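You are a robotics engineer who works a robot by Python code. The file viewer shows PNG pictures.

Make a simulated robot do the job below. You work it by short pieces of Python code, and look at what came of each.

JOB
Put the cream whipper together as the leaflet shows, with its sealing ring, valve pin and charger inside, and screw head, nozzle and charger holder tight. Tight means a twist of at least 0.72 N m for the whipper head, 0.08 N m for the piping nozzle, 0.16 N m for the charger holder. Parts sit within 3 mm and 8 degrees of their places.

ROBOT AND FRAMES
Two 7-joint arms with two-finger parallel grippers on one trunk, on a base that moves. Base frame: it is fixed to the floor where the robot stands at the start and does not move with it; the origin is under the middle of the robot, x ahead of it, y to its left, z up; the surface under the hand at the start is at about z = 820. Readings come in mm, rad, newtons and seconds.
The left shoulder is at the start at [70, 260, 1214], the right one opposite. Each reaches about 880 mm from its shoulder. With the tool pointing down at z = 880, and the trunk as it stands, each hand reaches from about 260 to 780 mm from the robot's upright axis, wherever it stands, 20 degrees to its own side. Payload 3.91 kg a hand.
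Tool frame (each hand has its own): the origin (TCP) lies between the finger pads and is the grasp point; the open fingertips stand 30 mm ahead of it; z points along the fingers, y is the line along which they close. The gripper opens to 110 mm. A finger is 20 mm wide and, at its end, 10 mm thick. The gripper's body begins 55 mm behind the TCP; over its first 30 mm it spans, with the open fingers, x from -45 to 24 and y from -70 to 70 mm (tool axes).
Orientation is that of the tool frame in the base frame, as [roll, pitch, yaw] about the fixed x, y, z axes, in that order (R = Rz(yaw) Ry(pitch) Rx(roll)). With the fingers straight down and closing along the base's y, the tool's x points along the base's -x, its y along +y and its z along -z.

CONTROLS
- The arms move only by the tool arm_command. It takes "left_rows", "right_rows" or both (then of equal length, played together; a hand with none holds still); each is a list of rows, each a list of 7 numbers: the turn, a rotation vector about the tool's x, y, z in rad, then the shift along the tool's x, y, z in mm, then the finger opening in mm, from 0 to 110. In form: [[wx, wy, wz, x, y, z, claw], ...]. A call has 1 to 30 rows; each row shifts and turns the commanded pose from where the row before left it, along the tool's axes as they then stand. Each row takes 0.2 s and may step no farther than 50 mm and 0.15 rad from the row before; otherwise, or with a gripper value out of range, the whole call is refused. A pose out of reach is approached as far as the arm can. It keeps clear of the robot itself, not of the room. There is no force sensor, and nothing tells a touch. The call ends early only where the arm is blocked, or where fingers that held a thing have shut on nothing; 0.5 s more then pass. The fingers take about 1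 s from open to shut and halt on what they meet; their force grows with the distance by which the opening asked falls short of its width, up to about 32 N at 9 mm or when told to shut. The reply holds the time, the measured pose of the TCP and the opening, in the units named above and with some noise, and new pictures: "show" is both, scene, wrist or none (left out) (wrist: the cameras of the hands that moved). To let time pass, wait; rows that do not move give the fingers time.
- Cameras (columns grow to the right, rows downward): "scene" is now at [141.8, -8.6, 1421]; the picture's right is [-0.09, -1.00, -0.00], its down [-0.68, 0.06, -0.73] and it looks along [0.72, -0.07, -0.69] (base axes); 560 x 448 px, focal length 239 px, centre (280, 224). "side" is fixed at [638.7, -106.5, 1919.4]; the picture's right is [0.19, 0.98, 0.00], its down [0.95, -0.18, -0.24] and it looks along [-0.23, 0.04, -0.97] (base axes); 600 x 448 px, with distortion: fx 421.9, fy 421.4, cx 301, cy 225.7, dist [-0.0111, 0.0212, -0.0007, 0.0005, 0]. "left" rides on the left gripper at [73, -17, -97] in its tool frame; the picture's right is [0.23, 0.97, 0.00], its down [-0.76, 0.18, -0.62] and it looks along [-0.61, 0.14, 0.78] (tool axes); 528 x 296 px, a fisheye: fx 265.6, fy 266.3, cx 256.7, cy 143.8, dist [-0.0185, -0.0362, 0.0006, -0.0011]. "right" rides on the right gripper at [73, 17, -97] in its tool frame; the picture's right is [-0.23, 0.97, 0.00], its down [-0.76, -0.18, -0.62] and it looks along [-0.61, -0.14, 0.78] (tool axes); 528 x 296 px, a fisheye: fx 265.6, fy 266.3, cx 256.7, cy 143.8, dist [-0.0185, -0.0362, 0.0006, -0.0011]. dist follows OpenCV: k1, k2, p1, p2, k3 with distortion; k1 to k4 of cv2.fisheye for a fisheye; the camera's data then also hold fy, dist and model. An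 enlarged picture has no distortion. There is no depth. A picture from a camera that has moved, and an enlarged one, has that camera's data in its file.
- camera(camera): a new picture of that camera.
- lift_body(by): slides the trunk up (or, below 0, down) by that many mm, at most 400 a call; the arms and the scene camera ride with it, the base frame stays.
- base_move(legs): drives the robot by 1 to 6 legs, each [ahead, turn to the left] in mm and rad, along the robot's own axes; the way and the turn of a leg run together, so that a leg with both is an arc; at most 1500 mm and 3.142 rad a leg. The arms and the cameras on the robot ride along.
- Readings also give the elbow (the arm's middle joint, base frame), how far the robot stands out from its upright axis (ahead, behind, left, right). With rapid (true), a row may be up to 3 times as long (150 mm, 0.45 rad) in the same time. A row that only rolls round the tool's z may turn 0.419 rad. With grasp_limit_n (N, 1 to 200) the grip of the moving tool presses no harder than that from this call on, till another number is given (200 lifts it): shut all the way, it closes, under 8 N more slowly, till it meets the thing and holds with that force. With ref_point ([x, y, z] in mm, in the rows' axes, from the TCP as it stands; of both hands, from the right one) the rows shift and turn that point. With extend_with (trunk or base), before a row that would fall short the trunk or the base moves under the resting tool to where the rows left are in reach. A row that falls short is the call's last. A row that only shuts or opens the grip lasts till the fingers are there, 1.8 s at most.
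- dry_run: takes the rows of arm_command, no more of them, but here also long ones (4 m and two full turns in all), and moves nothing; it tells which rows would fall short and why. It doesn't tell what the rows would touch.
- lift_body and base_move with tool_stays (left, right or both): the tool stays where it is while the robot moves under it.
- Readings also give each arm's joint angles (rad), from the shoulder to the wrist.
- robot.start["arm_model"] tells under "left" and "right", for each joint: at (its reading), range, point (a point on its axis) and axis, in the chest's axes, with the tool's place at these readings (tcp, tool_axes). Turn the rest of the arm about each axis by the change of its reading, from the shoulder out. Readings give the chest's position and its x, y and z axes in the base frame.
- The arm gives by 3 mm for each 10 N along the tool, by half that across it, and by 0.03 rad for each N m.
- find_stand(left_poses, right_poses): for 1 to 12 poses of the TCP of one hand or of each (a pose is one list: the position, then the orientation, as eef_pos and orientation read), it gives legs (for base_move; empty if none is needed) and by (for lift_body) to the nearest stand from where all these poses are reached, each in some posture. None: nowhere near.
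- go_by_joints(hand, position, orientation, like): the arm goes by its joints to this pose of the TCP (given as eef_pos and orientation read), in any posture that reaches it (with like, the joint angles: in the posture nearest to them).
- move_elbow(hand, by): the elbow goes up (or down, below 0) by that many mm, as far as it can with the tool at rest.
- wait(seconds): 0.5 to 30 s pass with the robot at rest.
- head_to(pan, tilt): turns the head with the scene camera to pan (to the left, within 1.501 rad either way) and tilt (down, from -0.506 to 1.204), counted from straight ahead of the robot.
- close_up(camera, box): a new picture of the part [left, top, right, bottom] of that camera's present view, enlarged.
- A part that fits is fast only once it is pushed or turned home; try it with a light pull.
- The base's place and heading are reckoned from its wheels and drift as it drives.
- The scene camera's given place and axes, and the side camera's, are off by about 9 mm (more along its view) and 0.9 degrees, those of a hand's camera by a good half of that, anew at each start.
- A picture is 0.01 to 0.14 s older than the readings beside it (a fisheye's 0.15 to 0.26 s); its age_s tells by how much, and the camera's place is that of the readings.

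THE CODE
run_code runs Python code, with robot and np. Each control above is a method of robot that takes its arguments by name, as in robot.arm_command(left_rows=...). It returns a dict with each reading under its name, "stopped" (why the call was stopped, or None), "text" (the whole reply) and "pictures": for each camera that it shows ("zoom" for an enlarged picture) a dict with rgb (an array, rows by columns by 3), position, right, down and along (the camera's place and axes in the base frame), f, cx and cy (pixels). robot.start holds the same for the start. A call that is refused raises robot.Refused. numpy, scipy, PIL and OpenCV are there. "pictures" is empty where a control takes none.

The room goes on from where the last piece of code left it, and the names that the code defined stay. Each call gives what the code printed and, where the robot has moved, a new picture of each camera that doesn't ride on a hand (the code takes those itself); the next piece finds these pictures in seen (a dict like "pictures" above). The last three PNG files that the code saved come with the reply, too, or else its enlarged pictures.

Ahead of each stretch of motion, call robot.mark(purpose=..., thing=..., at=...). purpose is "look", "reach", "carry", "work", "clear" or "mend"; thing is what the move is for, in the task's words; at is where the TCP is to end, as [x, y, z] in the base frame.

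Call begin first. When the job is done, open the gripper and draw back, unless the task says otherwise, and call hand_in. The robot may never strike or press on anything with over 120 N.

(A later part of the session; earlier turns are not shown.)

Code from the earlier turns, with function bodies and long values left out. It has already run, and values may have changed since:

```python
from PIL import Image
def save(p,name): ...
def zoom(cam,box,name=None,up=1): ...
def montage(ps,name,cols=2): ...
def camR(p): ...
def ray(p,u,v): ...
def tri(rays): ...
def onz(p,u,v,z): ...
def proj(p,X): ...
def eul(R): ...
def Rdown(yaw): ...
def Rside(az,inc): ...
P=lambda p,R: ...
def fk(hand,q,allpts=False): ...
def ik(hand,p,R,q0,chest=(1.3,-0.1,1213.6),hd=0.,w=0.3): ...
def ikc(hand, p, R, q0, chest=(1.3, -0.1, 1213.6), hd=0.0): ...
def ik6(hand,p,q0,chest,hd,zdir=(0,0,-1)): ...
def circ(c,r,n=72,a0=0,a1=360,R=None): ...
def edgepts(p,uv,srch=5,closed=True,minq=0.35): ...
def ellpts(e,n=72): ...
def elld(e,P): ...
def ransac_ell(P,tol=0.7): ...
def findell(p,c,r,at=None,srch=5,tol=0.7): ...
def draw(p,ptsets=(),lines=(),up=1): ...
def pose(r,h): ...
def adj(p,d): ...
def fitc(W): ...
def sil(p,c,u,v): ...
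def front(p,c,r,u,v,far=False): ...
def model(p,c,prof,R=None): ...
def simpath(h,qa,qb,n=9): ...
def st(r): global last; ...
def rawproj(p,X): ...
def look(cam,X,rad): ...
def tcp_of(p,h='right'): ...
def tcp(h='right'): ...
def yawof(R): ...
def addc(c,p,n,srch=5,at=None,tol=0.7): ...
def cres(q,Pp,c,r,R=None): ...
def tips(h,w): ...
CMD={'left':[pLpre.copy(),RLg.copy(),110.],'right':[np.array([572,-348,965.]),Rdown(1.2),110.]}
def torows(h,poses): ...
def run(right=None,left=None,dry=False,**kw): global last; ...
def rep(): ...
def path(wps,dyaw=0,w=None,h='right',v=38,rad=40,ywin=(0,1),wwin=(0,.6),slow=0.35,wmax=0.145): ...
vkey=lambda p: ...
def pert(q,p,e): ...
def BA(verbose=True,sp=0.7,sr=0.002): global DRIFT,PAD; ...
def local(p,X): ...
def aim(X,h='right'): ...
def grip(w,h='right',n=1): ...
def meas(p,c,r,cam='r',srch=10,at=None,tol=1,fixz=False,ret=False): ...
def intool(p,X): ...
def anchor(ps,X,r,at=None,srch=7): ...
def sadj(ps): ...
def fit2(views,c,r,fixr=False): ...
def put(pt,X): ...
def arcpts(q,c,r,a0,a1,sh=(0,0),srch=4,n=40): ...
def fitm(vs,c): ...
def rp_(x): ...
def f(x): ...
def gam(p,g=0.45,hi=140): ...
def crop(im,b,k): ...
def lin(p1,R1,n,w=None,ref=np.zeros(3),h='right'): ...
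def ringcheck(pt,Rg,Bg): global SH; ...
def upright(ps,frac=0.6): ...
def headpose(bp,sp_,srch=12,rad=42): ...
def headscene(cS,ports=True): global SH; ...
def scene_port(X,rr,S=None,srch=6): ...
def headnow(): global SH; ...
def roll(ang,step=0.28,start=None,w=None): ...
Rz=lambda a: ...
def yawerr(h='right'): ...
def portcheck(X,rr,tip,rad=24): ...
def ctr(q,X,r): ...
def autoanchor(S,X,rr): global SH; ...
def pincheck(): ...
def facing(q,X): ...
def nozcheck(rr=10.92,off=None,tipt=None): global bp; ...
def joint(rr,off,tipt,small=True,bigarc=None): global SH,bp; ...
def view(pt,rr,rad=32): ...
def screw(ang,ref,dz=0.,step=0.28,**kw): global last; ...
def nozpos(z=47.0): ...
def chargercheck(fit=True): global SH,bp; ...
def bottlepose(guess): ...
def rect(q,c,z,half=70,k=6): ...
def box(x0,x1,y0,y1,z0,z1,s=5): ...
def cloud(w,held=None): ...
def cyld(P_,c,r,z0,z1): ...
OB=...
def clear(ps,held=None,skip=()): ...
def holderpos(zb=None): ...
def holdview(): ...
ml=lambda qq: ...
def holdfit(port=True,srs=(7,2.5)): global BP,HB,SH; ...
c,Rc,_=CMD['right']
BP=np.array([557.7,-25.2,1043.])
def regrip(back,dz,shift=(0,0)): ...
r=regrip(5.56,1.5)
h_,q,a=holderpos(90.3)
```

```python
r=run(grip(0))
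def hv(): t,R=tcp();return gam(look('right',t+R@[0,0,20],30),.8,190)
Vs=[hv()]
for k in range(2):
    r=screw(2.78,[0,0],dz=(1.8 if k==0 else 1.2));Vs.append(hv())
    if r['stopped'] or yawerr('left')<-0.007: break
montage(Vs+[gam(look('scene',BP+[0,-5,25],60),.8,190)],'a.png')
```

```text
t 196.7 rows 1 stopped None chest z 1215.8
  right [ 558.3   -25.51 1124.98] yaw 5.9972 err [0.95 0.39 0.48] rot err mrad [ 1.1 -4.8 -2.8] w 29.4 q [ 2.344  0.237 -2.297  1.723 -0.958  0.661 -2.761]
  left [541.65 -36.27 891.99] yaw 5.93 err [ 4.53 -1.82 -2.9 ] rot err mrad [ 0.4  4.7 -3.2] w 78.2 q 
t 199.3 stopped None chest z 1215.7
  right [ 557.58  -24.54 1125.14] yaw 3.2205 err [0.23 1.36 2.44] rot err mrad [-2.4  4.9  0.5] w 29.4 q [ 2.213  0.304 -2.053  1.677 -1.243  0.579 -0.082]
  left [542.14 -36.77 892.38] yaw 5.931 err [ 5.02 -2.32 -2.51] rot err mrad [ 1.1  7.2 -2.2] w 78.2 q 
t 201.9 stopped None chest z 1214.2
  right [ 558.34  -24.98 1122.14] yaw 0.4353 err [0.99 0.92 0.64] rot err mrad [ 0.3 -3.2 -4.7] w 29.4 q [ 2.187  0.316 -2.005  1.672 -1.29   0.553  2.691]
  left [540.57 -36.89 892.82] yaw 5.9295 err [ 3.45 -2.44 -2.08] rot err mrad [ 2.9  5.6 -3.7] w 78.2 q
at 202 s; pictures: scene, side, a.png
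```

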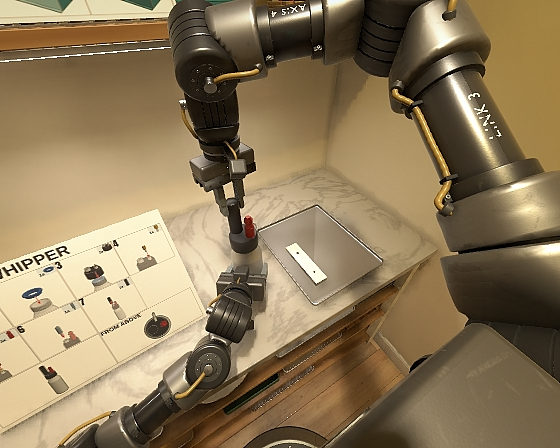

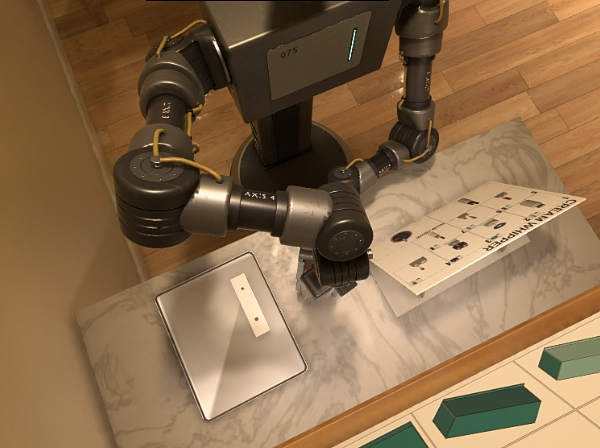

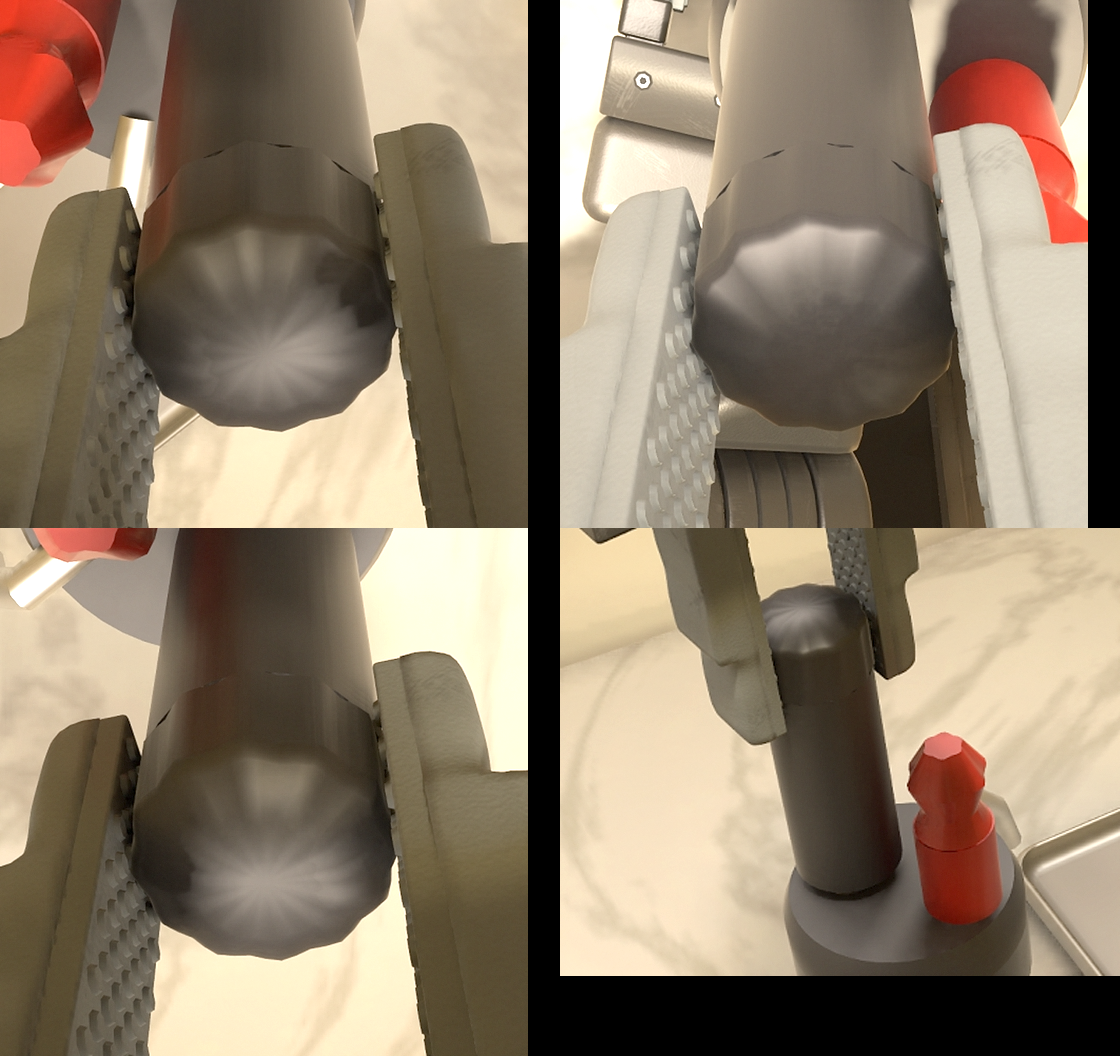

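```python
r=regrip(5.56,1.3)
h_,q,a=holderpos(91);S0_=gam(look('scene',BP+[0,-5,5],40),.8,190)
if np.hypot(h_[0]-0.5,h_[1])<2.0:
    r=run(grip(0));Vs=[hv()]
    for k in range(4):
        r=screw(1.39,[0,0],dz=(1.2 if k==0 else 0.5),step=0.26);Vs.append(hv())
        if r['stopped'] or yawerr('left')<-0.0062: break
montage([Vs[0],Vs[-1],S0_,gam(look('scene',BP+[0,-5,5],40),.8,190)],'a.png')
```

```text
t 206.0 rows 15 stopped None chest z 1213.2
  right [ 558.16  -25.67 1123.13] yaw 6.0005 err [0.81 0.23 0.33] rot err mrad [-7.  -1.   0.5] w 46.5 q [ 2.334  0.237 -2.281  1.716 -0.984  0.661 -2.775]
  left [540.76 -36.98 893.66] yaw 5.9303 err [ 3.64 -2.53 -1.23] rot err mrad [ 2.2  4.5 -2.9] w 78.2 q 
bottom in tool [ 0.48  0.33 91.  ] 0.71
t 207.4 rows 1 stopped None chest z 1213.2
  right [ 558.41  -25.63 1122.92] yaw 6.0001 err [1.06 0.27 0.12] rot err mrad [-7.4 -0.7  0.1] w 29.3 q [ 2.334  0.236 -2.281  1.714 -0.984  0.661 -2.777]
  left [540.75 -36.91 893.59] yaw 5.93 err [ 3.62 -2.46 -1.31] rot err mrad [ 2.3  4.3 -3.2] w 78.2 q 
t 209.1 stopped None chest z 1213.2
  right [ 557.76  -24.86 1122.84] yaw 4.6078 err [0.41 1.04 1.24] rot err mrad [-2.2  3.2 -2.2] w 29.2 q [ 2.225  0.297 -2.079  1.679 -1.215  0.59  -1.463]
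  left [540.86 -36.86 893.69] yaw 5.9293 err [ 3.74 -2.41 -1.2 ] rot err mrad [ 1.1  5.4 -3.8] w 78.2 q 
t 210.7 stopped None chest z 1214.3
  right [ 556.83  -25.13 1122.38] yaw 3.2198 err [-0.52  0.77  1.28] rot err mrad [ 2.4  3.4 -0.2] w 29.2 q [ 2.204  0.311 -2.039  1.681 -1.251  0.567 -0.079]
  left [540.85 -37.02 893.65] yaw 5.9292 err [ 3.73 -2.57 -1.25] rot err mrad [ 2.7  5.4 -4. ] w 78.2 q 
t 212.5 stopped None chest z 1214.7
  right [ 557.17  -25.24 1122.12] yaw 1.8242 err [-0.18  0.66  1.52] rot err mrad [ 1.8 -5.4 -5.8] w 29.2 q [ 2.215  0.305 -2.056  1.688 -1.232  0.571  1.325]
  left [540.7  -37.14 893.66] yaw 5.9293 err [ 3.58 -2.69 -1.23] rot err mrad [ 3.9  3.3 -3.9] w 78.2 q 
t 214.2 stopped None chest z 1215.2
  right [ 557.97  -24.47 1121.71] yaw 0.4373 err [0.62 1.43 1.61] rot err mrad [-1.2 -5.9 -2.7] w 29.2 q [ 2.19   0.314 -2.014  1.681 -1.278  0.552  2.698]
  left [541.14 -35.92 892.35] yaw 5.9293 err [ 4.02 -1.47 -2.54] rot err mrad [ 3.   1.1 -3.9] w 78.2 q
at 214 s; pictures: scene, side, a.png
```

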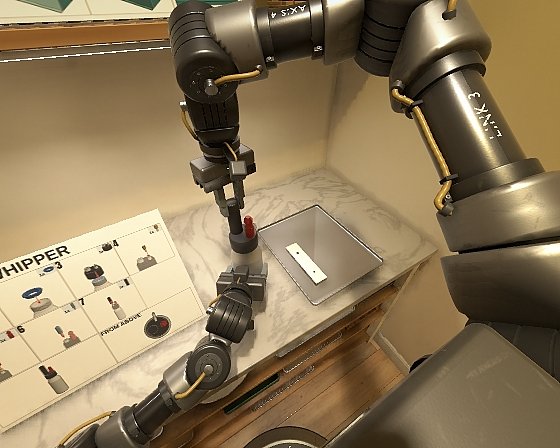

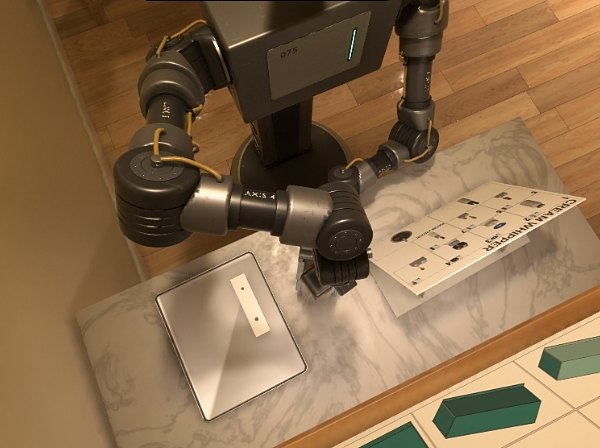

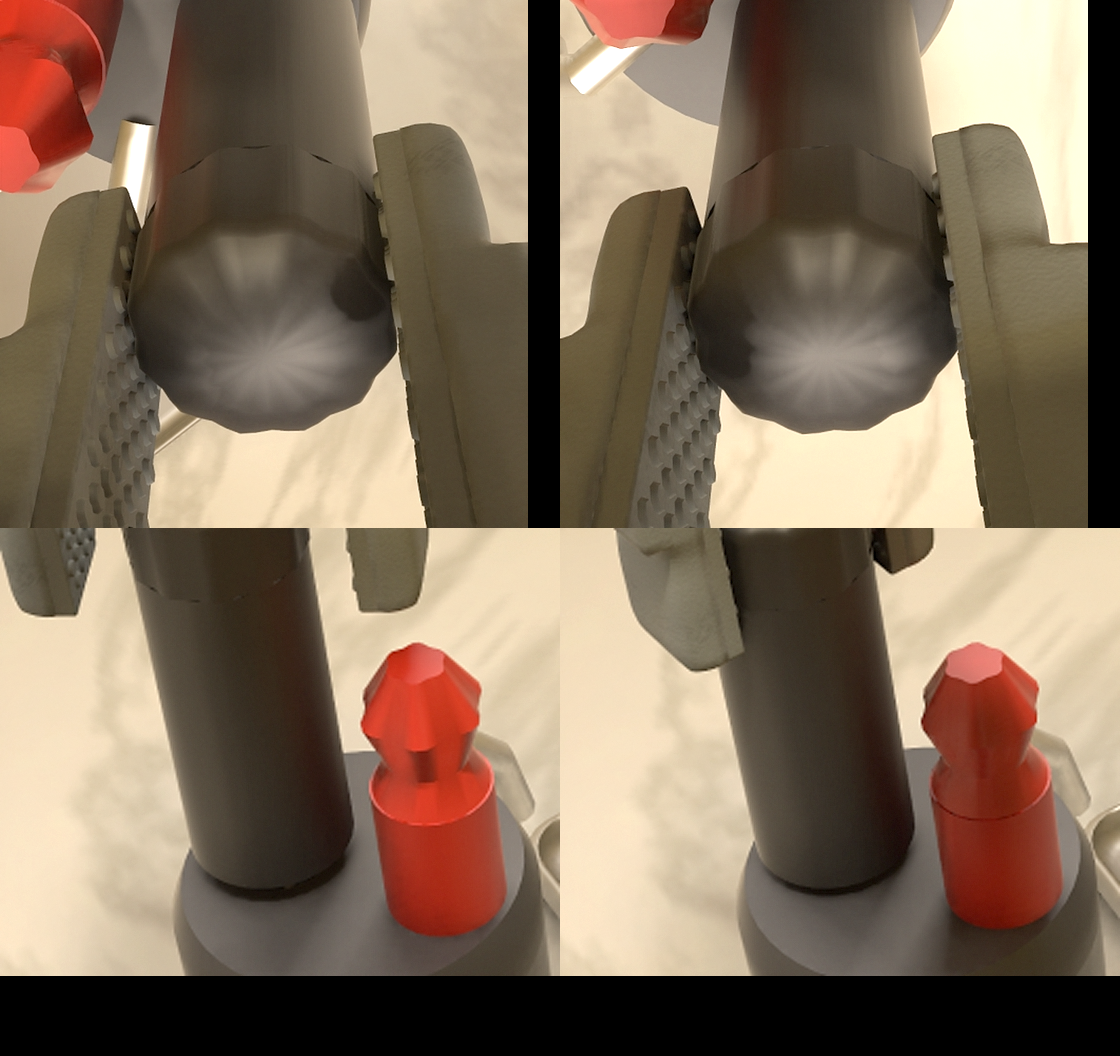

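```python
r=regrip(5.56,1.8)
h_,q,a=holderpos(91.5);S0_=gam(look('scene',BP+[0,-5,5],40),.8,190)
if np.hypot(h_[0]-0.5,h_[1])<2.0:
    r=run(grip(0));Vs=[hv()]
    for k in range(5):
        r=screw(1.11,[0,0],dz=(1.0 if k==0 else 0.35),step=0.25);Vs.append(hv())
        if r['stopped'] or yawerr('left')<-0.0058: break
montage([Vs[0],Vs[-1],S0_,gam(look('scene',BP+[0,-5,5],40),.8,190)],'a.png')
```

```text
t 218.2 rows 15 stopped None chest z 1215.9
  right [ 558.34  -24.8  1123.85] yaw 6.0006 err [0.99 1.1  1.95] rot err mrad [-4.3 -2.9  0.6] w 46.0 q [ 2.337  0.234 -2.29   1.723 -0.969  0.658 -2.766]
  left [542.83 -35.83 892.78] yaw 5.9308 err [ 5.71 -1.38 -2.11] rot err mrad [ 2.8  6.8 -2.3] w 78.2 q 
bottom in tool [ 0.68  0.45 91.5 ] 0.47
t 219.3 rows 1 stopped None chest z 1215.9
  right [ 558.73  -24.58 1123.66] yaw 6.0023 err [1.38 1.32 1.76] rot err mrad [-4.2 -3.1  2.3] w 28.8 q [ 2.337  0.234 -2.292  1.721 -0.969  0.658 -2.768]
  left [542.81 -35.86 892.83] yaw 5.9306 err [ 5.69 -1.41 -2.06] rot err mrad [ 2.8  6.4 -2.6] w 78.2 q 
t 220.8 stopped None chest z 1215.9
  right [ 558.66  -26.48 1123.16] yaw 4.8887 err [ 1.31 -0.58  2.26] rot err mrad [-6.1  0.1 -1.3] w 28.7 q [ 2.251  0.284 -2.129  1.693 -1.159  0.604 -1.719]
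  left [542.9  -35.89 892.78] yaw 5.9294 err [ 5.78 -1.44 -2.12] rot err mrad [ 2.8  6.8 -3.7] w 78.2 q 
t 222.2 stopped None chest z 1215.7
  right [ 556.51  -26.53 1122.45] yaw 3.7818 err [-0.84 -0.63  1.9 ] rot err mrad [-0.1  2.2  1.8] w 28.7 q [ 2.201  0.311 -2.039  1.684 -1.25   0.564 -0.639]
  left [542.91 -35.85 892.79] yaw 5.9299 err [ 5.78 -1.39 -2.1 ] rot err mrad [ 2.8  6.7 -3.3] w 78.2 q 
t 223.6 stopped None chest z 1216.0
  right [ 556.58  -25.31 1120.6 ] yaw 2.6668 err [-0.77  0.59  0.4 ] rot err mrad [ 0.9  0.9 -3.2] w 28.7 q [ 2.192  0.312 -2.023  1.679 -1.267  0.559  0.468]
  left [542.92 -35.9  892.89] yaw 5.9295 err [ 5.8  -1.45 -2.01] rot err mrad [ 3.2  7.5 -3.7] w 78.2 q 
t 225.8 stopped None chest z 1215.5
  right [ 556.75  -25.21 1121.06] yaw 1.5588 err [-0.6   0.69  1.21] rot err mrad [ 5.9 -1.8 -1.2] w 28.7 q [ 2.222  0.305 -2.073  1.693 -1.21   0.576  1.597]
  left [542.79 -36.   892.93] yaw 5.9299 err [ 5.66 -1.54 -1.96] rot err mrad [ 4.9  6.  -3.3] w 78.2 q 
t 227.3 stopped None chest z 1215.8
  right [ 556.84  -25.09 1119.77] yaw 0.4454 err [-0.51  0.81  0.27] rot err mrad [-0.2 -3.7 -4.6] w 28.7 q [ 2.187  0.314 -2.014  1.679 -1.278  0.55   2.688]
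  left [542.78 -35.87 892.89] yaw 5.9298 err [ 5.66 -1.42 -2.  ] rot err mrad [ 3.4  5.7 -3.4] w 78.2 q
at 227 s; pictures: scene, side, a.png
```

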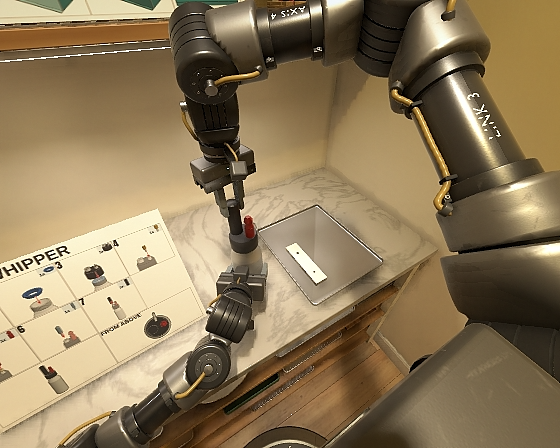

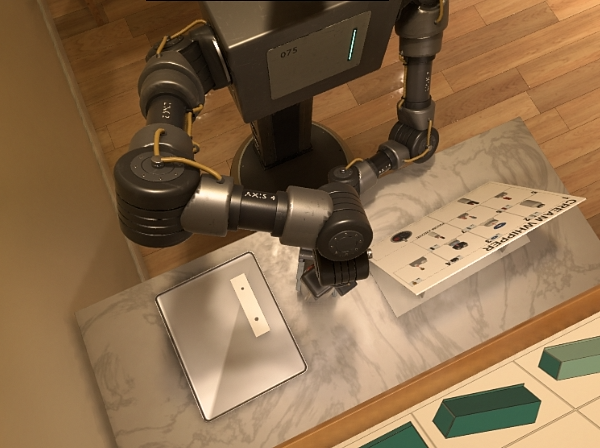

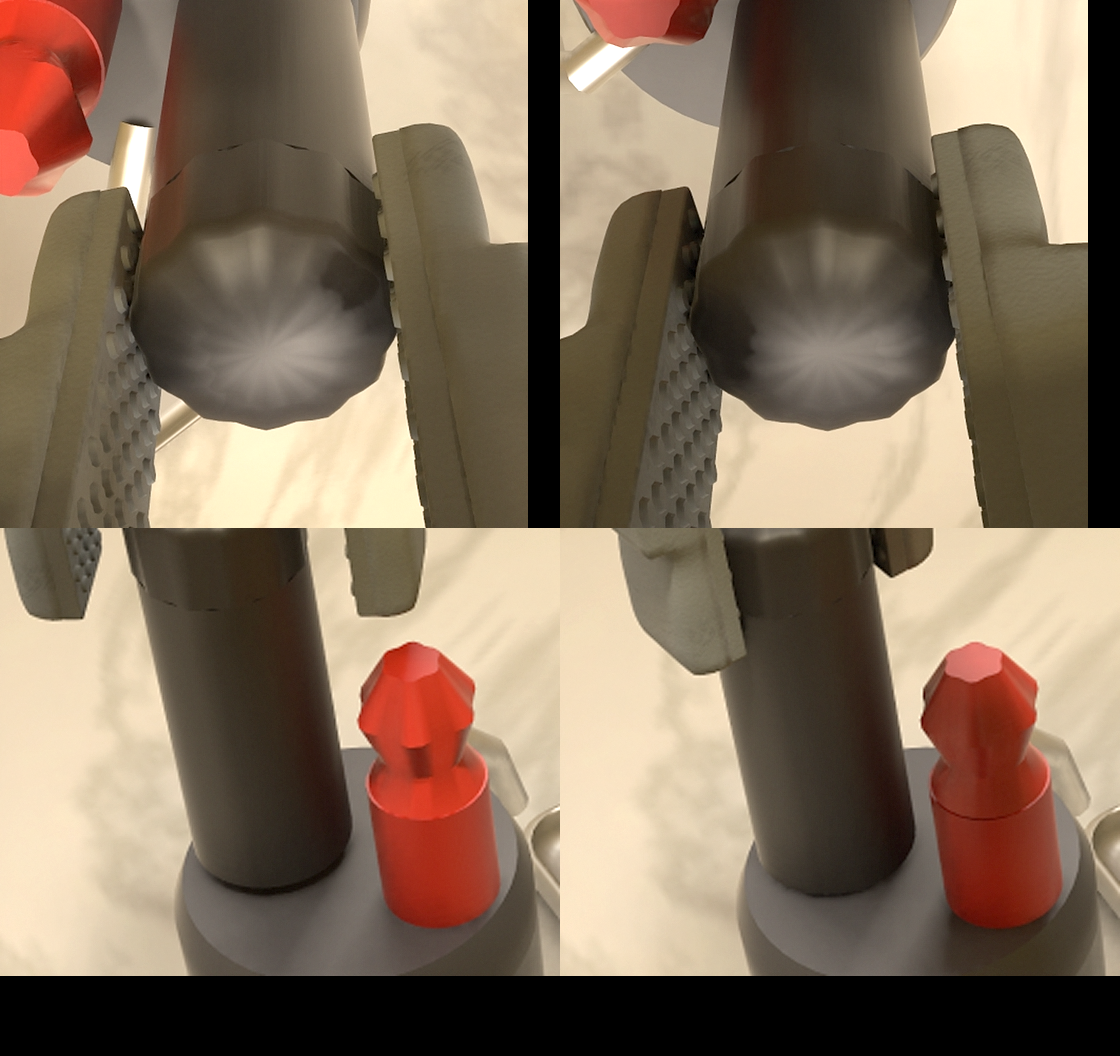

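```python
r=regrip(3.6,1.8)
r=run(grip(0));Vs=[hv()]
for k in range(6):
    r=screw(0.6,[0,0],dz=(0.8 if k==0 else 0.15),step=0.17);Vs.append(hv())
    if r['stopped'] or yawerr('left')<-0.0058: break
montage([Vs[0],Vs[-1],gam(look('scene',BP+[0,-5,5],40),.8,190)],'a.png',3)
```

```text
t 230.4 rows 11 stopped None chest z 1216.1
  right [ 557.84  -25.36 1121.44] yaw 4.0572 err [0.49 0.54 0.14] rot err mrad [-3.8  1.   7.2] w 46.0 q [ 2.32   0.248 -2.26   1.717 -1.004  0.648 -0.836]
  left [542.83 -35.82 892.81] yaw 5.9309 err [ 5.71 -1.37 -2.08] rot err mrad [ 2.7  6.6 -2.3] w 78.2 q 
t 231.8 rows 1 stopped None chest z 1216.1
  right [ 558.19  -25.   1120.98] yaw 4.0493 err [ 0.84  0.9  -0.32] rot err mrad [-2.8  0.8 -0.7] w 28.7 q [ 2.318  0.248 -2.26   1.716 -1.004  0.648 -0.829]
  left [542.9  -35.89 892.86] yaw 5.9304 err [ 5.78 -1.44 -2.03] rot err mrad [ 3.1  6.  -2.8] w 78.2 q 
t 233.1 stopped None chest z 1216.1
  right [ 557.58  -25.21 1121.58] yaw 3.4491 err [0.23 0.69 1.08] rot err mrad [-2.1  3.5 -0.9] w 28.8 q [ 2.269  0.276 -2.166  1.7   -1.114  0.616 -0.267]
  left [542.86 -35.78 892.77] yaw 5.9295 err [ 5.74 -1.33 -2.13] rot err mrad [ 2.4  5.3 -3.7] w 78.2 q 
t 234.2 stopped None chest z 1216.1
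  right [ 556.54  -25.53 1121.58] yaw 2.8476 err [-0.81  0.37  1.23] rot err mrad [-1.7 -0.9 -2.4] w 28.8 q [ 2.22   0.302 -2.073  1.689 -1.215  0.576  0.305]
  left [542.86 -35.82 892.81] yaw 5.9294 err [ 5.74 -1.37 -2.08] rot err mrad [ 3.3  5.6 -3.8] w 78.2 q 
t 235.5 stopped None chest z 1216.3
  right [ 558.37  -25.34 1120.95] yaw 2.2463 err [1.02 0.56 0.75] rot err mrad [-0.3  2.1 -3.7] w 28.8 q [ 2.22   0.3   -2.077  1.688 -1.211  0.579  0.906]
  left [541.88 -34.64 892.62] yaw 5.9303 err [ 4.76 -0.19 -2.28] rot err mrad [ 4.5  5.3 -2.9] w 78.2 q 
t 236.7 stopped None chest z 1214.7
  right [ 558.28  -25.42 1120.62] yaw 1.6472 err [0.93 0.48 0.57] rot err mrad [ 0.6  2.  -2.8] w 28.8 q [ 2.208  0.305 -2.053  1.679 -1.239  0.572  1.494]
  left [541.47 -36.19 893.32] yaw 5.9291 err [ 4.35 -1.73 -1.57] rot err mrad [ 4.6  6.1 -4.1] w 78.2 q 
t 237.9 stopped None chest z 1214.6
  right [ 557.33  -26.36 1120.36] yaw 1.057 err [-0.02 -0.46  0.46] rot err mrad [ 2.5 -0.4  7. ] w 29.5 q [ 2.204  0.311 -2.046  1.684 -1.244  0.567  2.086]
  left [541.53 -36.45 891.9 ] yaw 5.9245 err [ 4.41 -2.   -2.99] rot err mrad [ 1.9  5.1 -8.7] w 78.2 q
at 238 s; pictures: scene, side, a.png
```

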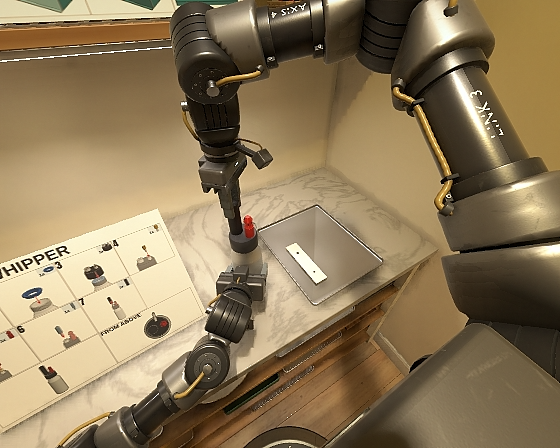

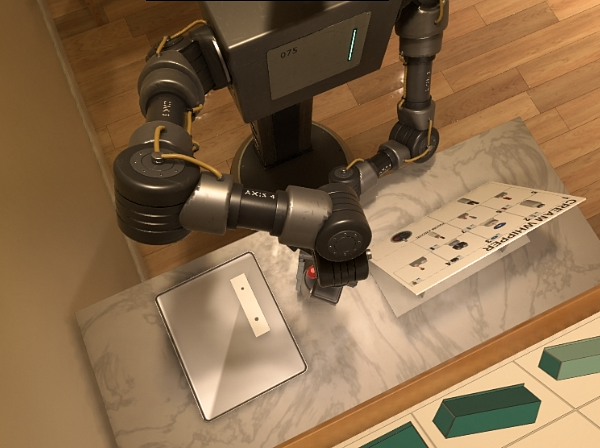

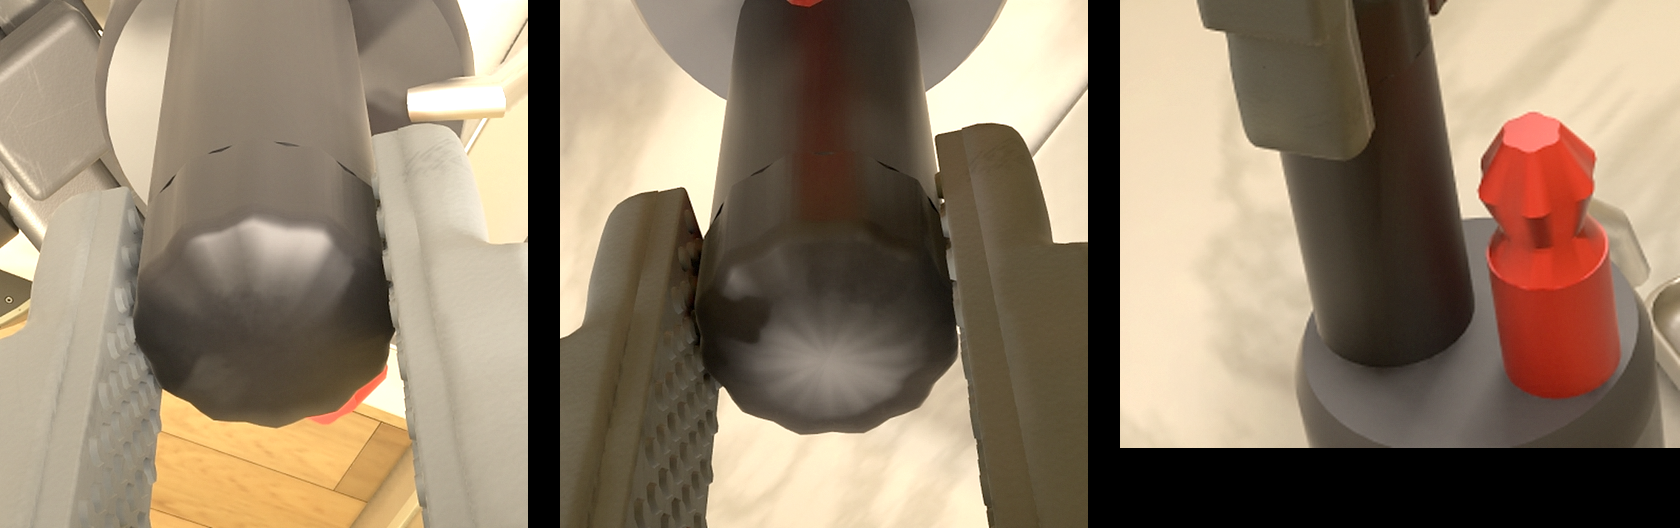

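```python
for k in range(3):
    r=run(roll(0.08,step=0.04),grasp_limit_n=28)
    tq=-(yawerr('left')+0.0028)/0.03;print('   torque left',round(tq,2),'right',round((yawerr()+0.003)/0.03,2))
    if r['stopped'] or tq>0.29: break
montage([hv(),gam(look('scene',BP+[0,-5,5],40),.8,190)],'a.png')
```

```text
t 238.8 rows 2 stopped None chest z 1214.6
  right [ 557.28  -26.32 1120.48] yaw 0.9759 err [-0.07 -0.42  0.58] rot err mrad [-0.3  0.1  5.9] w 29.1 q [ 2.197  0.312 -2.033  1.681 -1.258  0.564  2.161]
  left [541.53 -36.51 891.94] yaw 5.9249 err [ 4.41 -2.06 -2.95] rot err mrad [ 2.   4.8 -8.3] w 78.2 q 
   torque left 0.18 right 0.3
t 239.6 rows 2 stopped None chest z 1214.9
  right [ 557.17  -25.87 1120.35] yaw 0.897 err [-0.18  0.03  0.45] rot err mrad [ 1.3 -1.4  7. ] w 28.8 q [ 2.206  0.309 -2.047  1.686 -1.243  0.565  2.248]
  left [541.54 -36.53 891.95] yaw 5.9255 err [ 4.42 -2.08 -2.94] rot err mrad [ 1.9  4.7 -7.7] w 78.2 q 
   torque left 0.16 right 0.33
t 240.5 rows 2 stopped None chest z 1214.9
  right [ 558.26  -25.01 1119.69] yaw 0.8196 err [ 0.91  0.89 -0.21] rot err mrad [-2.2 -1.2  9.6] w 28.8 q [ 2.199  0.311 -2.035  1.682 -1.257  0.562  2.321]
  left [541.54 -36.54 891.95] yaw 5.9255 err [ 4.42 -2.08 -2.95] rot err mrad [ 1.9  4.7 -7.7] w 78.2 q 
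   torque left 0.16 right 0.42
at 241 s; pictures: scene, side, a.png
```

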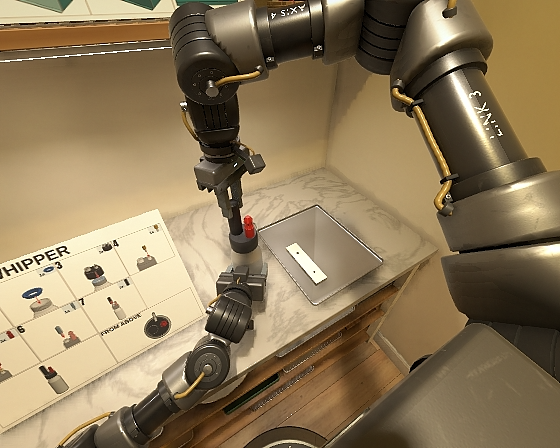

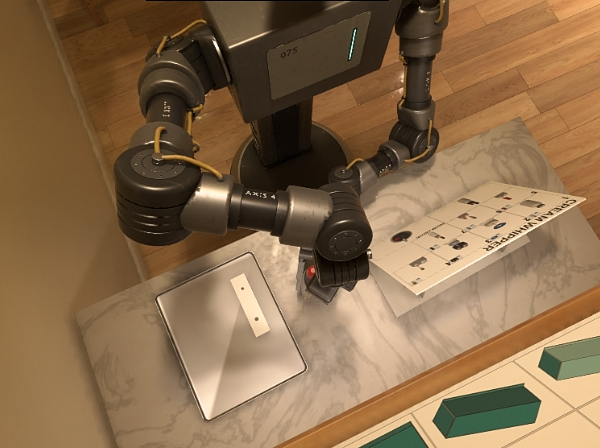

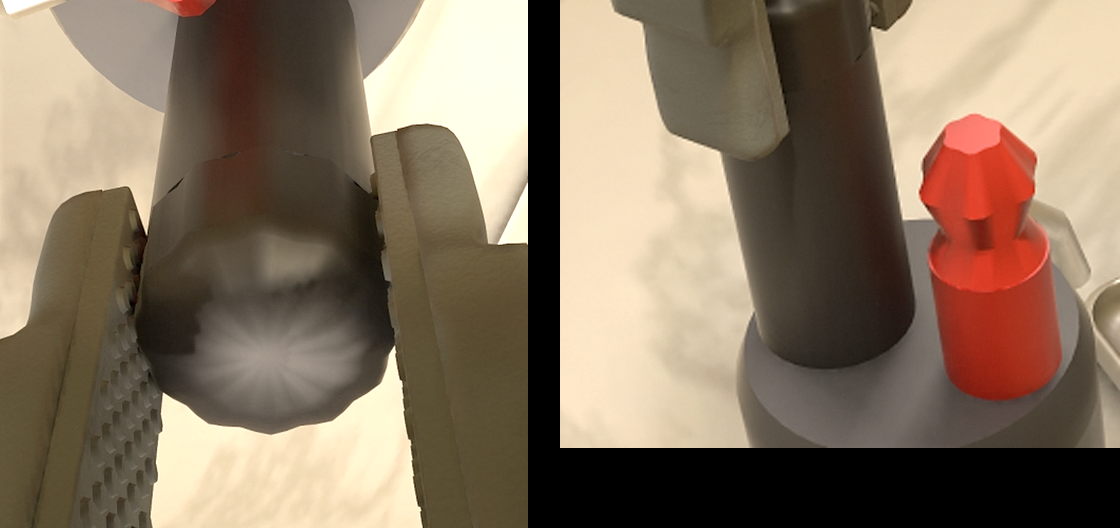

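```python
r=run(roll(0.14,step=0.05),grasp_limit_n=200);a_l,a_r=yawerr('left'),yawerr();V_=hv()
robot.mark(purpose='clear',thing='charger holder',at=[557,-26,1175])
r=run(grip(56))
print('released: left',(yawerr('left')-a_l)/0.03,'right',(a_r-yawerr())/0.03)
montage([V_,gam(look('scene',BP+[0,-5,15],55),.8,190)],'a.png')
OB.pop('charger');OB['holder']=(np.array([557.5,-25.5]),15.6,1028,1120)
c,Rc,_=CMD['right']
psE=path([c+[0,0,75],[515,-150,1195],[480,-270,1150]],v=38,rad=25,w=100,wwin=(0.2,1),dyaw=-0.25,ywin=(0.25,1));clear(psE);run(psE,dry=True);print([p.round() for p,_,w in psE])
```

```text
t 241.4 rows 3 stopped None chest z 1215.0
  right [ 557.19  -26.71 1119.53] yaw 0.6785 err [-0.16 -0.81 -0.37] rot err mrad [-1.4 -1.1  8.5] w 28.3 q [ 2.199  0.309 -2.039  1.682 -1.253  0.564  2.463]
  left [541.5  -36.53 891.94] yaw 5.9238 err [ 4.38 -2.08 -2.96] rot err mrad [ 1.9  4.8 -9.4] w 78.2 q 
t 242.2 rows 1 stopped None chest z 1215.0
  right [ 558.54  -26.01 1119.84] yaw 0.6681 err [ 1.19 -0.11 -0.06] rot err mrad [-2.4 -0.1 -1.9] w 56.5 q [ 2.199  0.309 -2.039  1.682 -1.253  0.564  2.47 ]
  left [541.33 -35.86 892.78] yaw 5.9302 err [ 4.21 -1.41 -2.11] rot err mrad [ 1.2  3.7 -3. ] w 78.2 q 
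released: left 0.21457315653060527 right 0.3460662990787471
clearance (mm,row) {'nozzle': (20.6, 1), 'head': (62.1, 1), 'lever': (54.1, 1), 'bottle': (106.1, 1), 'holder': (12.2, 1)}
every row is in reach
[array([ 557.,  -26., 1139.]), array([ 557.,  -26., 1173.]), array([ 549.,  -49., 1195.]), array([ 537.,  -85., 1195.]), array([ 525., -120., 1195.]), array([ 514., -156., 1192.]), array([ 503., -190., 1180.]), array([ 494., -224., 1167.]), array([ 485., -254., 1156.]), array([ 480., -270., 1150.])]
at 242 s; pictures: scene, side, a.png
```

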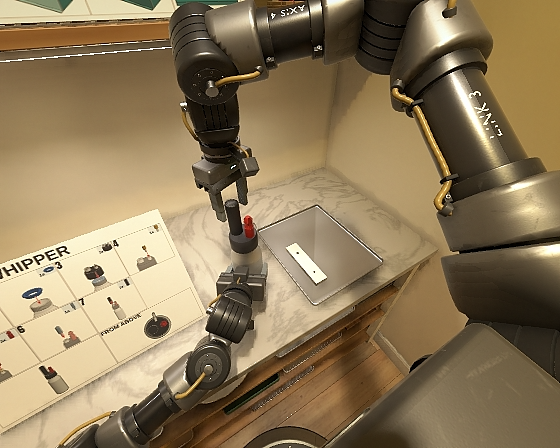

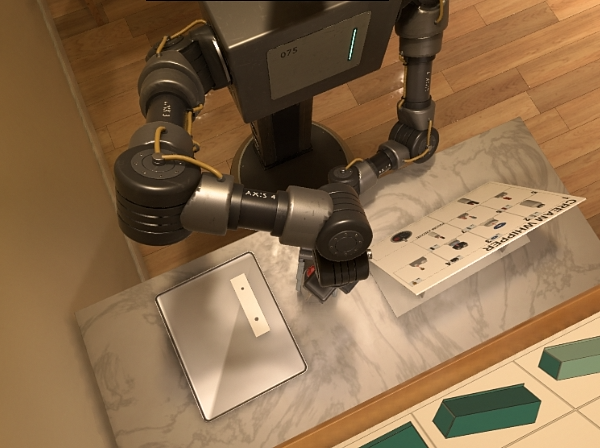

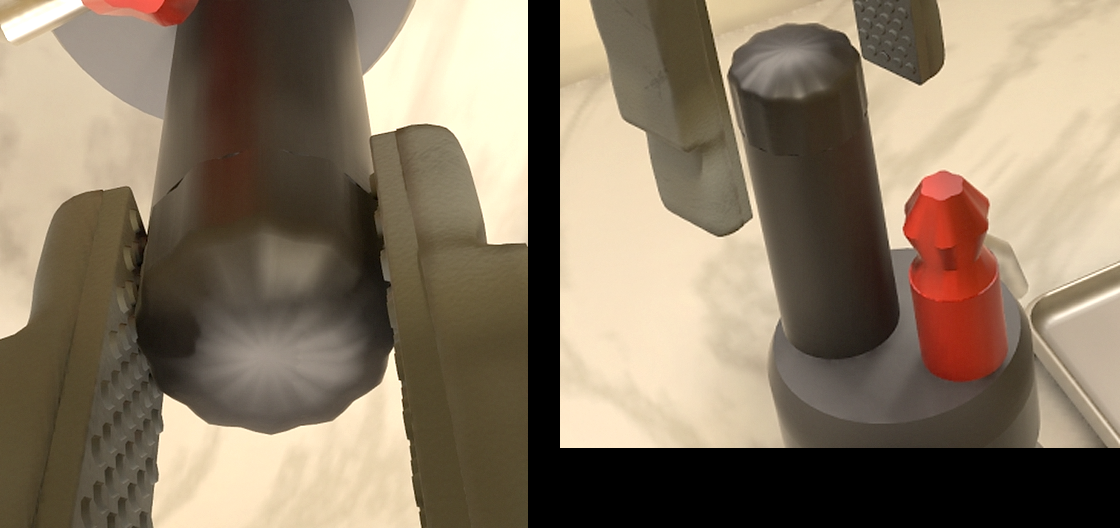

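```python
import glob,os
fs=sorted(glob.glob('*_zoom.png'),key=lambda s:int(s.split('_')[0]));print(fs[-10:])
ims=[Image.open(f).convert('RGB') for f in fs[-7:]]
ims=[Image.fromarray((255*np.clip(np.array(i)/170,0,1)**.8).astype(np.uint8)) for i in ims]
ims.append(Image.fromarray(gam(look('scene',BP+[0,-5,5],40),.8,170)['rgb']));ims.append(Image.fromarray(hv()['rgb']))
montage(ims,'a.png',3)
```

```text
[]
at 242 s; pictures: a.png
```

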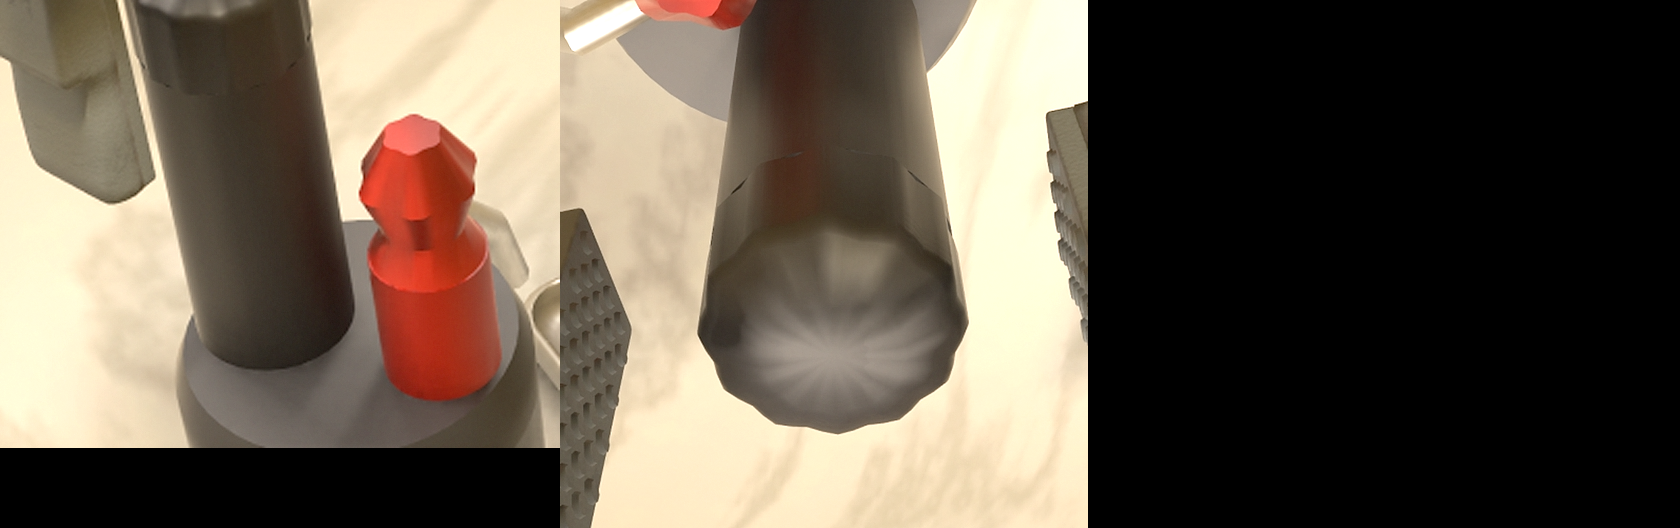

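```python
print(CMD)
print(tcp('right'),tcp('left'))
print(yawerr('left'),yawerr())
```

```text
{'left': [array([537.121, -34.451, 894.893]), array([[-0.383,  0.343,  0.858],
       [ 0.14 ,  0.939, -0.313],
       [-0.913,  0.   , -0.408]]), 0.0], 'right': [array([ 557.35,  -25.9 , 1119.9 ]), array([[-0.784, -0.621,  0.   ],
       [-0.621,  0.784, -0.   ],
       [-0.   ,  0.   , -1.   ]]), 56.0]}
(array([ 558.536,  -26.01 , 1119.835]), array([[-0.785, -0.62 ,  0.   ],
       [-0.62 ,  0.785, -0.002],
       [ 0.001, -0.002, -1.   ]])) (array([541.334, -35.862, 892.785]), array([[-0.386,  0.346,  0.855],
       [ 0.142,  0.938, -0.315],
       [-0.911, -0.   , -0.411]]))
-0.0029651924089803333 -0.0018851994846646428
at 242 s; pictures: none, as the robot has not moved
```

```python
a=hv()
b=gam(look('scene',BP+[0,0,10],45),.8,190)
c_=gam(look('left',BP+[0,0,10],55),.8,190)
montage([a,b,c_],'a.png',3)
print(last['text'][:1500])
```

```text
time: 242.2
left_eef_pos: [540.4, -36.4, 892.5]
left_orientation: [-3.137, 1.145, 2.79]
left_gripper_width: 78.2
left_joint angles: [0.604, -0.035, -1.344, 1.655, 0.492, -0.976, 0.426]
left_elbow: [228.7, 280.4, 908.3]
right_eef_pos: [556.6, -27.4, 1119.8]
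right_orientation: [-3.141, -0.001, -2.473]
right_gripper_width: 56.5
right_joint angles: [2.199, 0.309, -2.039, 1.682, -1.253, 0.564, 2.47]
right_elbow: [452.0, -245.8, 1421.5]
right joints allow a turn about the tool's z of: [0.524, -5.585]
trunk travel left (down, up): [-725.0, 215.0]
robot x, y, heading: [1.6, 0.1, 0.246]
stands out: [583.0, 284.0, 323.0, 423.0]
chest position: [0.2, -0.2, 1215.0]
chest axes: [[0.9695, 0.2451, -0.0001], [-0.2451, 0.9695, 0.0], [0.0001, 0.0, 1.0]]
head pan, tilt: [-0.55, 0.756]
at 242 s; pictures: a.png
```

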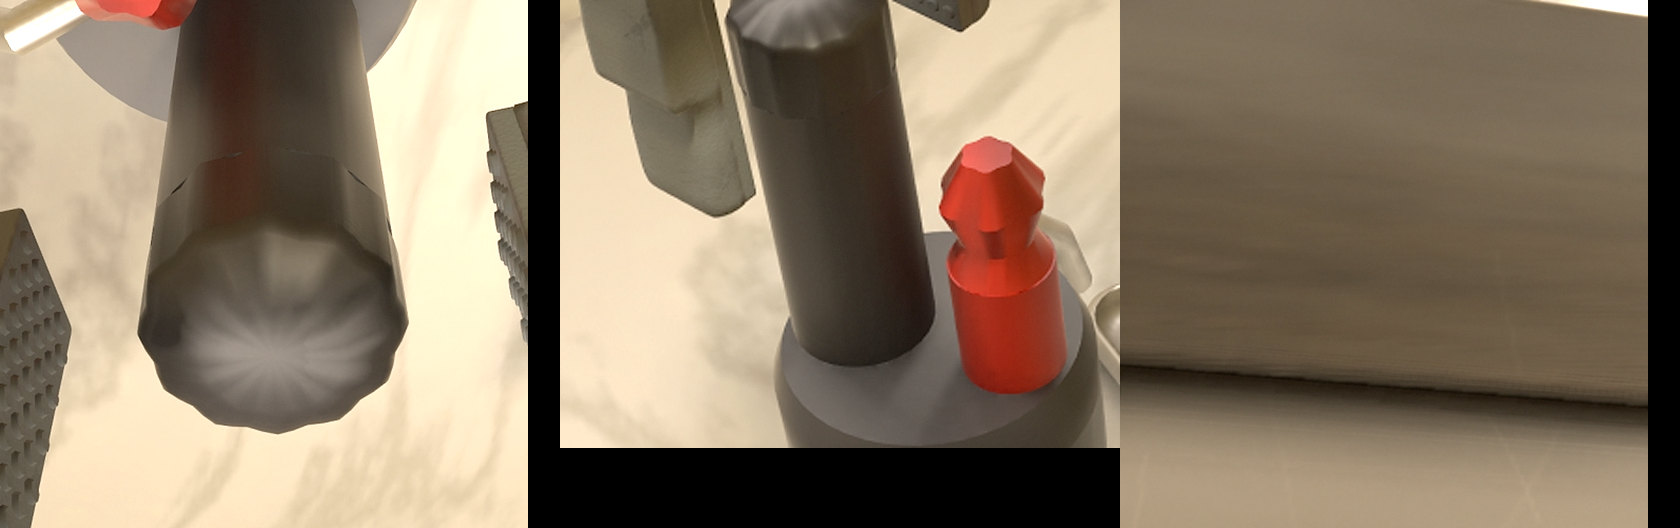

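```python
robot.mark(purpose="work",thing="charger holder",at=[float(x) for x in CMD['right'][0]])
ps=roll(-1.047,step=0.417,w=46)
ps+=[(ps[-1][0],ps[-1][1],0.)]
r=run(ps)
def ye(n=4): return np.mean([yawerr('left') for _ in range(n)])*1e3,np.mean([yawerr() for _ in range(n)])*1e3
print('closed',ye(),r['right_gripper_width'])
v0=hv();s0=gam(look('scene',BP+[0,0,10],45),.8,190)
r=run(roll(0.12,step=0.12))
print('0.12',ye(),r['right_gripper_width'])
v1=hv();s1=gam(look('scene',BP+[0,0,10],45),.8,190)
montage([v0,v1,s0,s1],'a.png',2)
```

```text
t 244.3 rows 4 stopped None chest z 1215.3
  right [ 558.05  -25.76 1119.87] yaw 1.7173 err [ 0.7   0.14 -0.03] rot err mrad [-0.   5.2  0.3] w 28.8 q [ 2.255  0.283 -2.147  1.698 -1.134  0.607  1.457]
  left [541.26 -35.97 892.83] yaw 5.9311 err [ 4.14 -1.52 -2.06] rot err mrad [ 1.7  4.  -2.1] w 78.2 q 
closed (np.float64(-2.0980949766982153), np.float64(0.2694231451653848)) 28.8
t 245.0 rows 1 stopped None chest z 1214.7
  right [ 557.91  -25.26 1121.14] yaw 1.6132 err [0.56 0.64 1.24] rot err mrad [-0.5  1.8 16.2] w 28.8 q [ 2.257  0.283 -2.145  1.7   -1.136  0.607  1.566]
  left [541.25 -35.46 892.2 ] yaw 5.9177 err [ 4.13 -1.01 -2.69] rot err mrad [  2.6   5.  -15.5] w 78.2 q 
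0.12 (np.float64(-15.479087988092283), np.float64(16.23280446595706)) 28.8
at 245 s; pictures: scene, side, a.png
```

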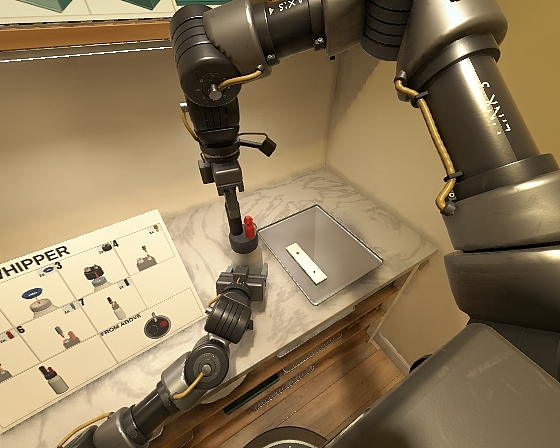

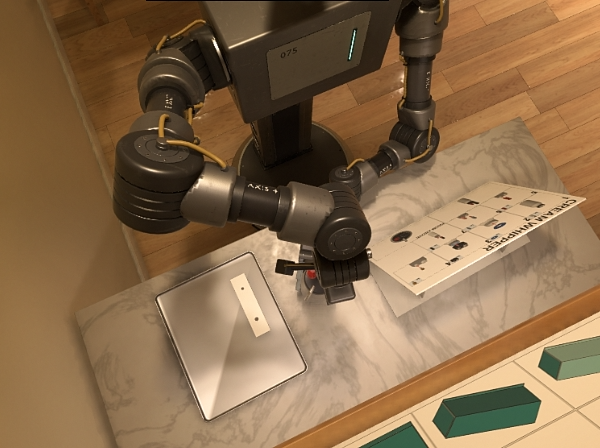

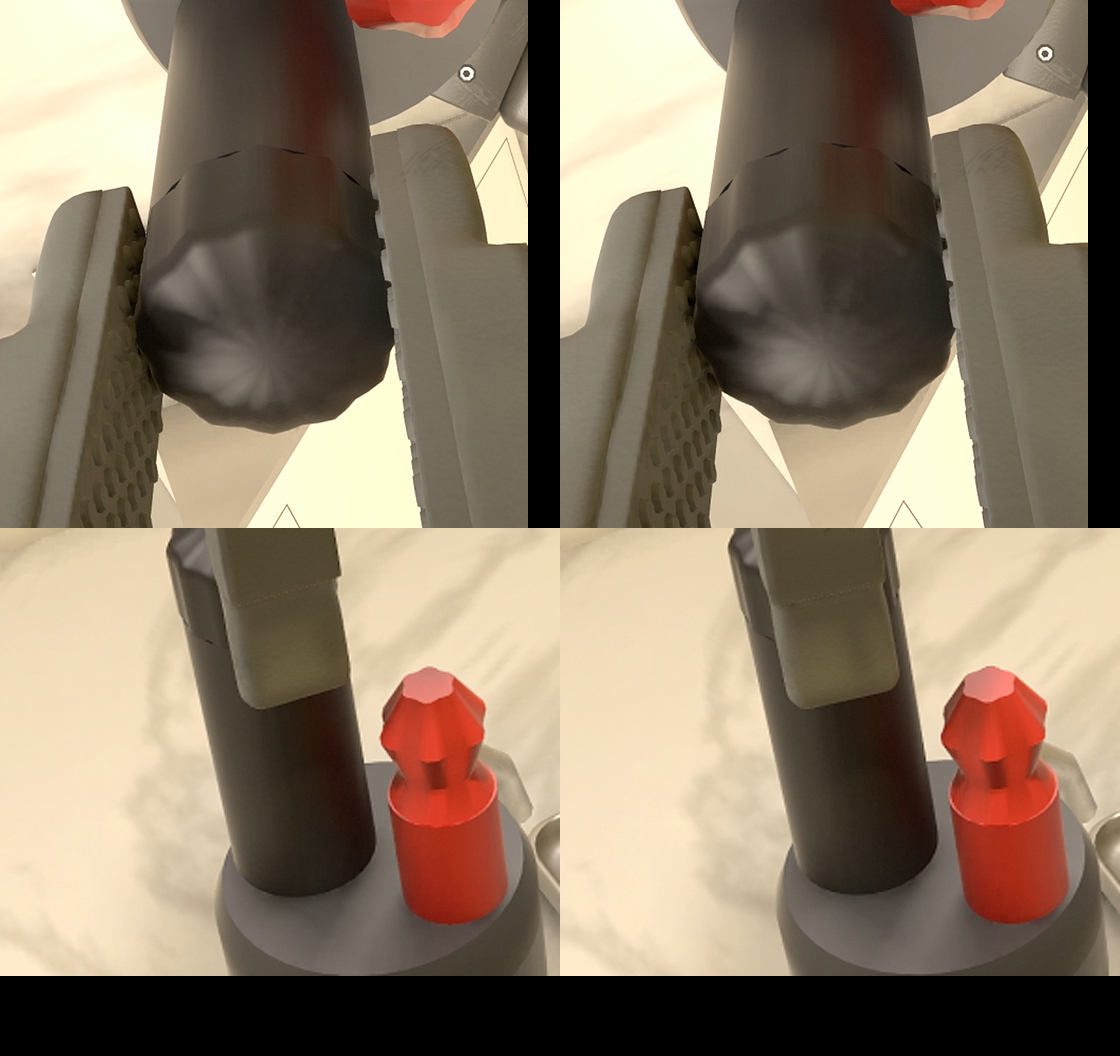

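```python
print(OB)
c=CMD['right'][0]
g=grip(56)
save=list(CMD['right']);CMD['right'][2]=56.
psE=path([c+[0,0,75],[515,-150,1195],[480,-270,1150]],v=38,rad=25,w=100,wwin=(0.2,1),dyaw=-0.9,ywin=(0.2,1))
clear(psE)
CMD['right']=save
savel=list(CMD['left']);CMD['left'][2]=110.
lp=path([CMD['left'][0]-110*CMD['left'][1][:,2]],h='left',w=110,v=28)
CMD['left']=savel
print(len(psE),len(lp))
for p in psE: print(p[0],p[2])
for p in lp: print(p[0],p[2])
run(g+psE,grip(110,'left')+lp,dry=True)
a=gam(look('side',[480,40,900],260),.8,220)
b=gam(look('scene',[500,0,900],160),.8,220)
montage([a,b],'a.png',2)
```

```text
{'nozzle': (array([535.756, -52.87 ]), 11.5, 1028, 1085), 'head': (array([ 547.256,  -37.87 , 1027.651]), 34, 990, 1029), 'lever': (array([580.256, -68.87 ]), 12, 992, 1037), 'bottle': (array([ 547.256,  -37.87 , 1027.651]), 41, 820, 985), 'holder': (array([557.5, -25.5]), 15.6, 1028, 1120)}
clearance (mm,row) {'nozzle': (8.4, 1), 'head': (62.1, 1), 'lever': (58.4, 1), 'bottle': (106.1, 1), 'holder': (12.3, 1)}
10 6
[ 557.35   -25.9   1138.828] 56.0
[ 557.306  -26.03  1172.789] 56.0
[ 549.34   -49.372 1194.909] 100.0
[ 537.241  -84.826 1194.947] 100.0
[ 525.142 -120.28  1194.976] 100.0
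[ 513.518 -155.639 1191.65 ] 100.0
[ 503.4   -189.77  1180.086] 100.0
[ 493.531 -223.608 1167.397] 100.0
[ 484.785 -253.596 1156.152] 100.0
[ 480. -270. 1150.] 100.0
[527.347 -30.884 899.539] 110.0
[510.253 -24.643 907.666] 110.0
[489.726 -17.151 917.424] 110.0
[469.2    -9.658 927.183] 110.0
[452.362  -3.512 935.187] 110.0
[442.77   -0.011 939.747] 110.0
every row is in reach
at 245 s; pictures: scene, side, a.png
```

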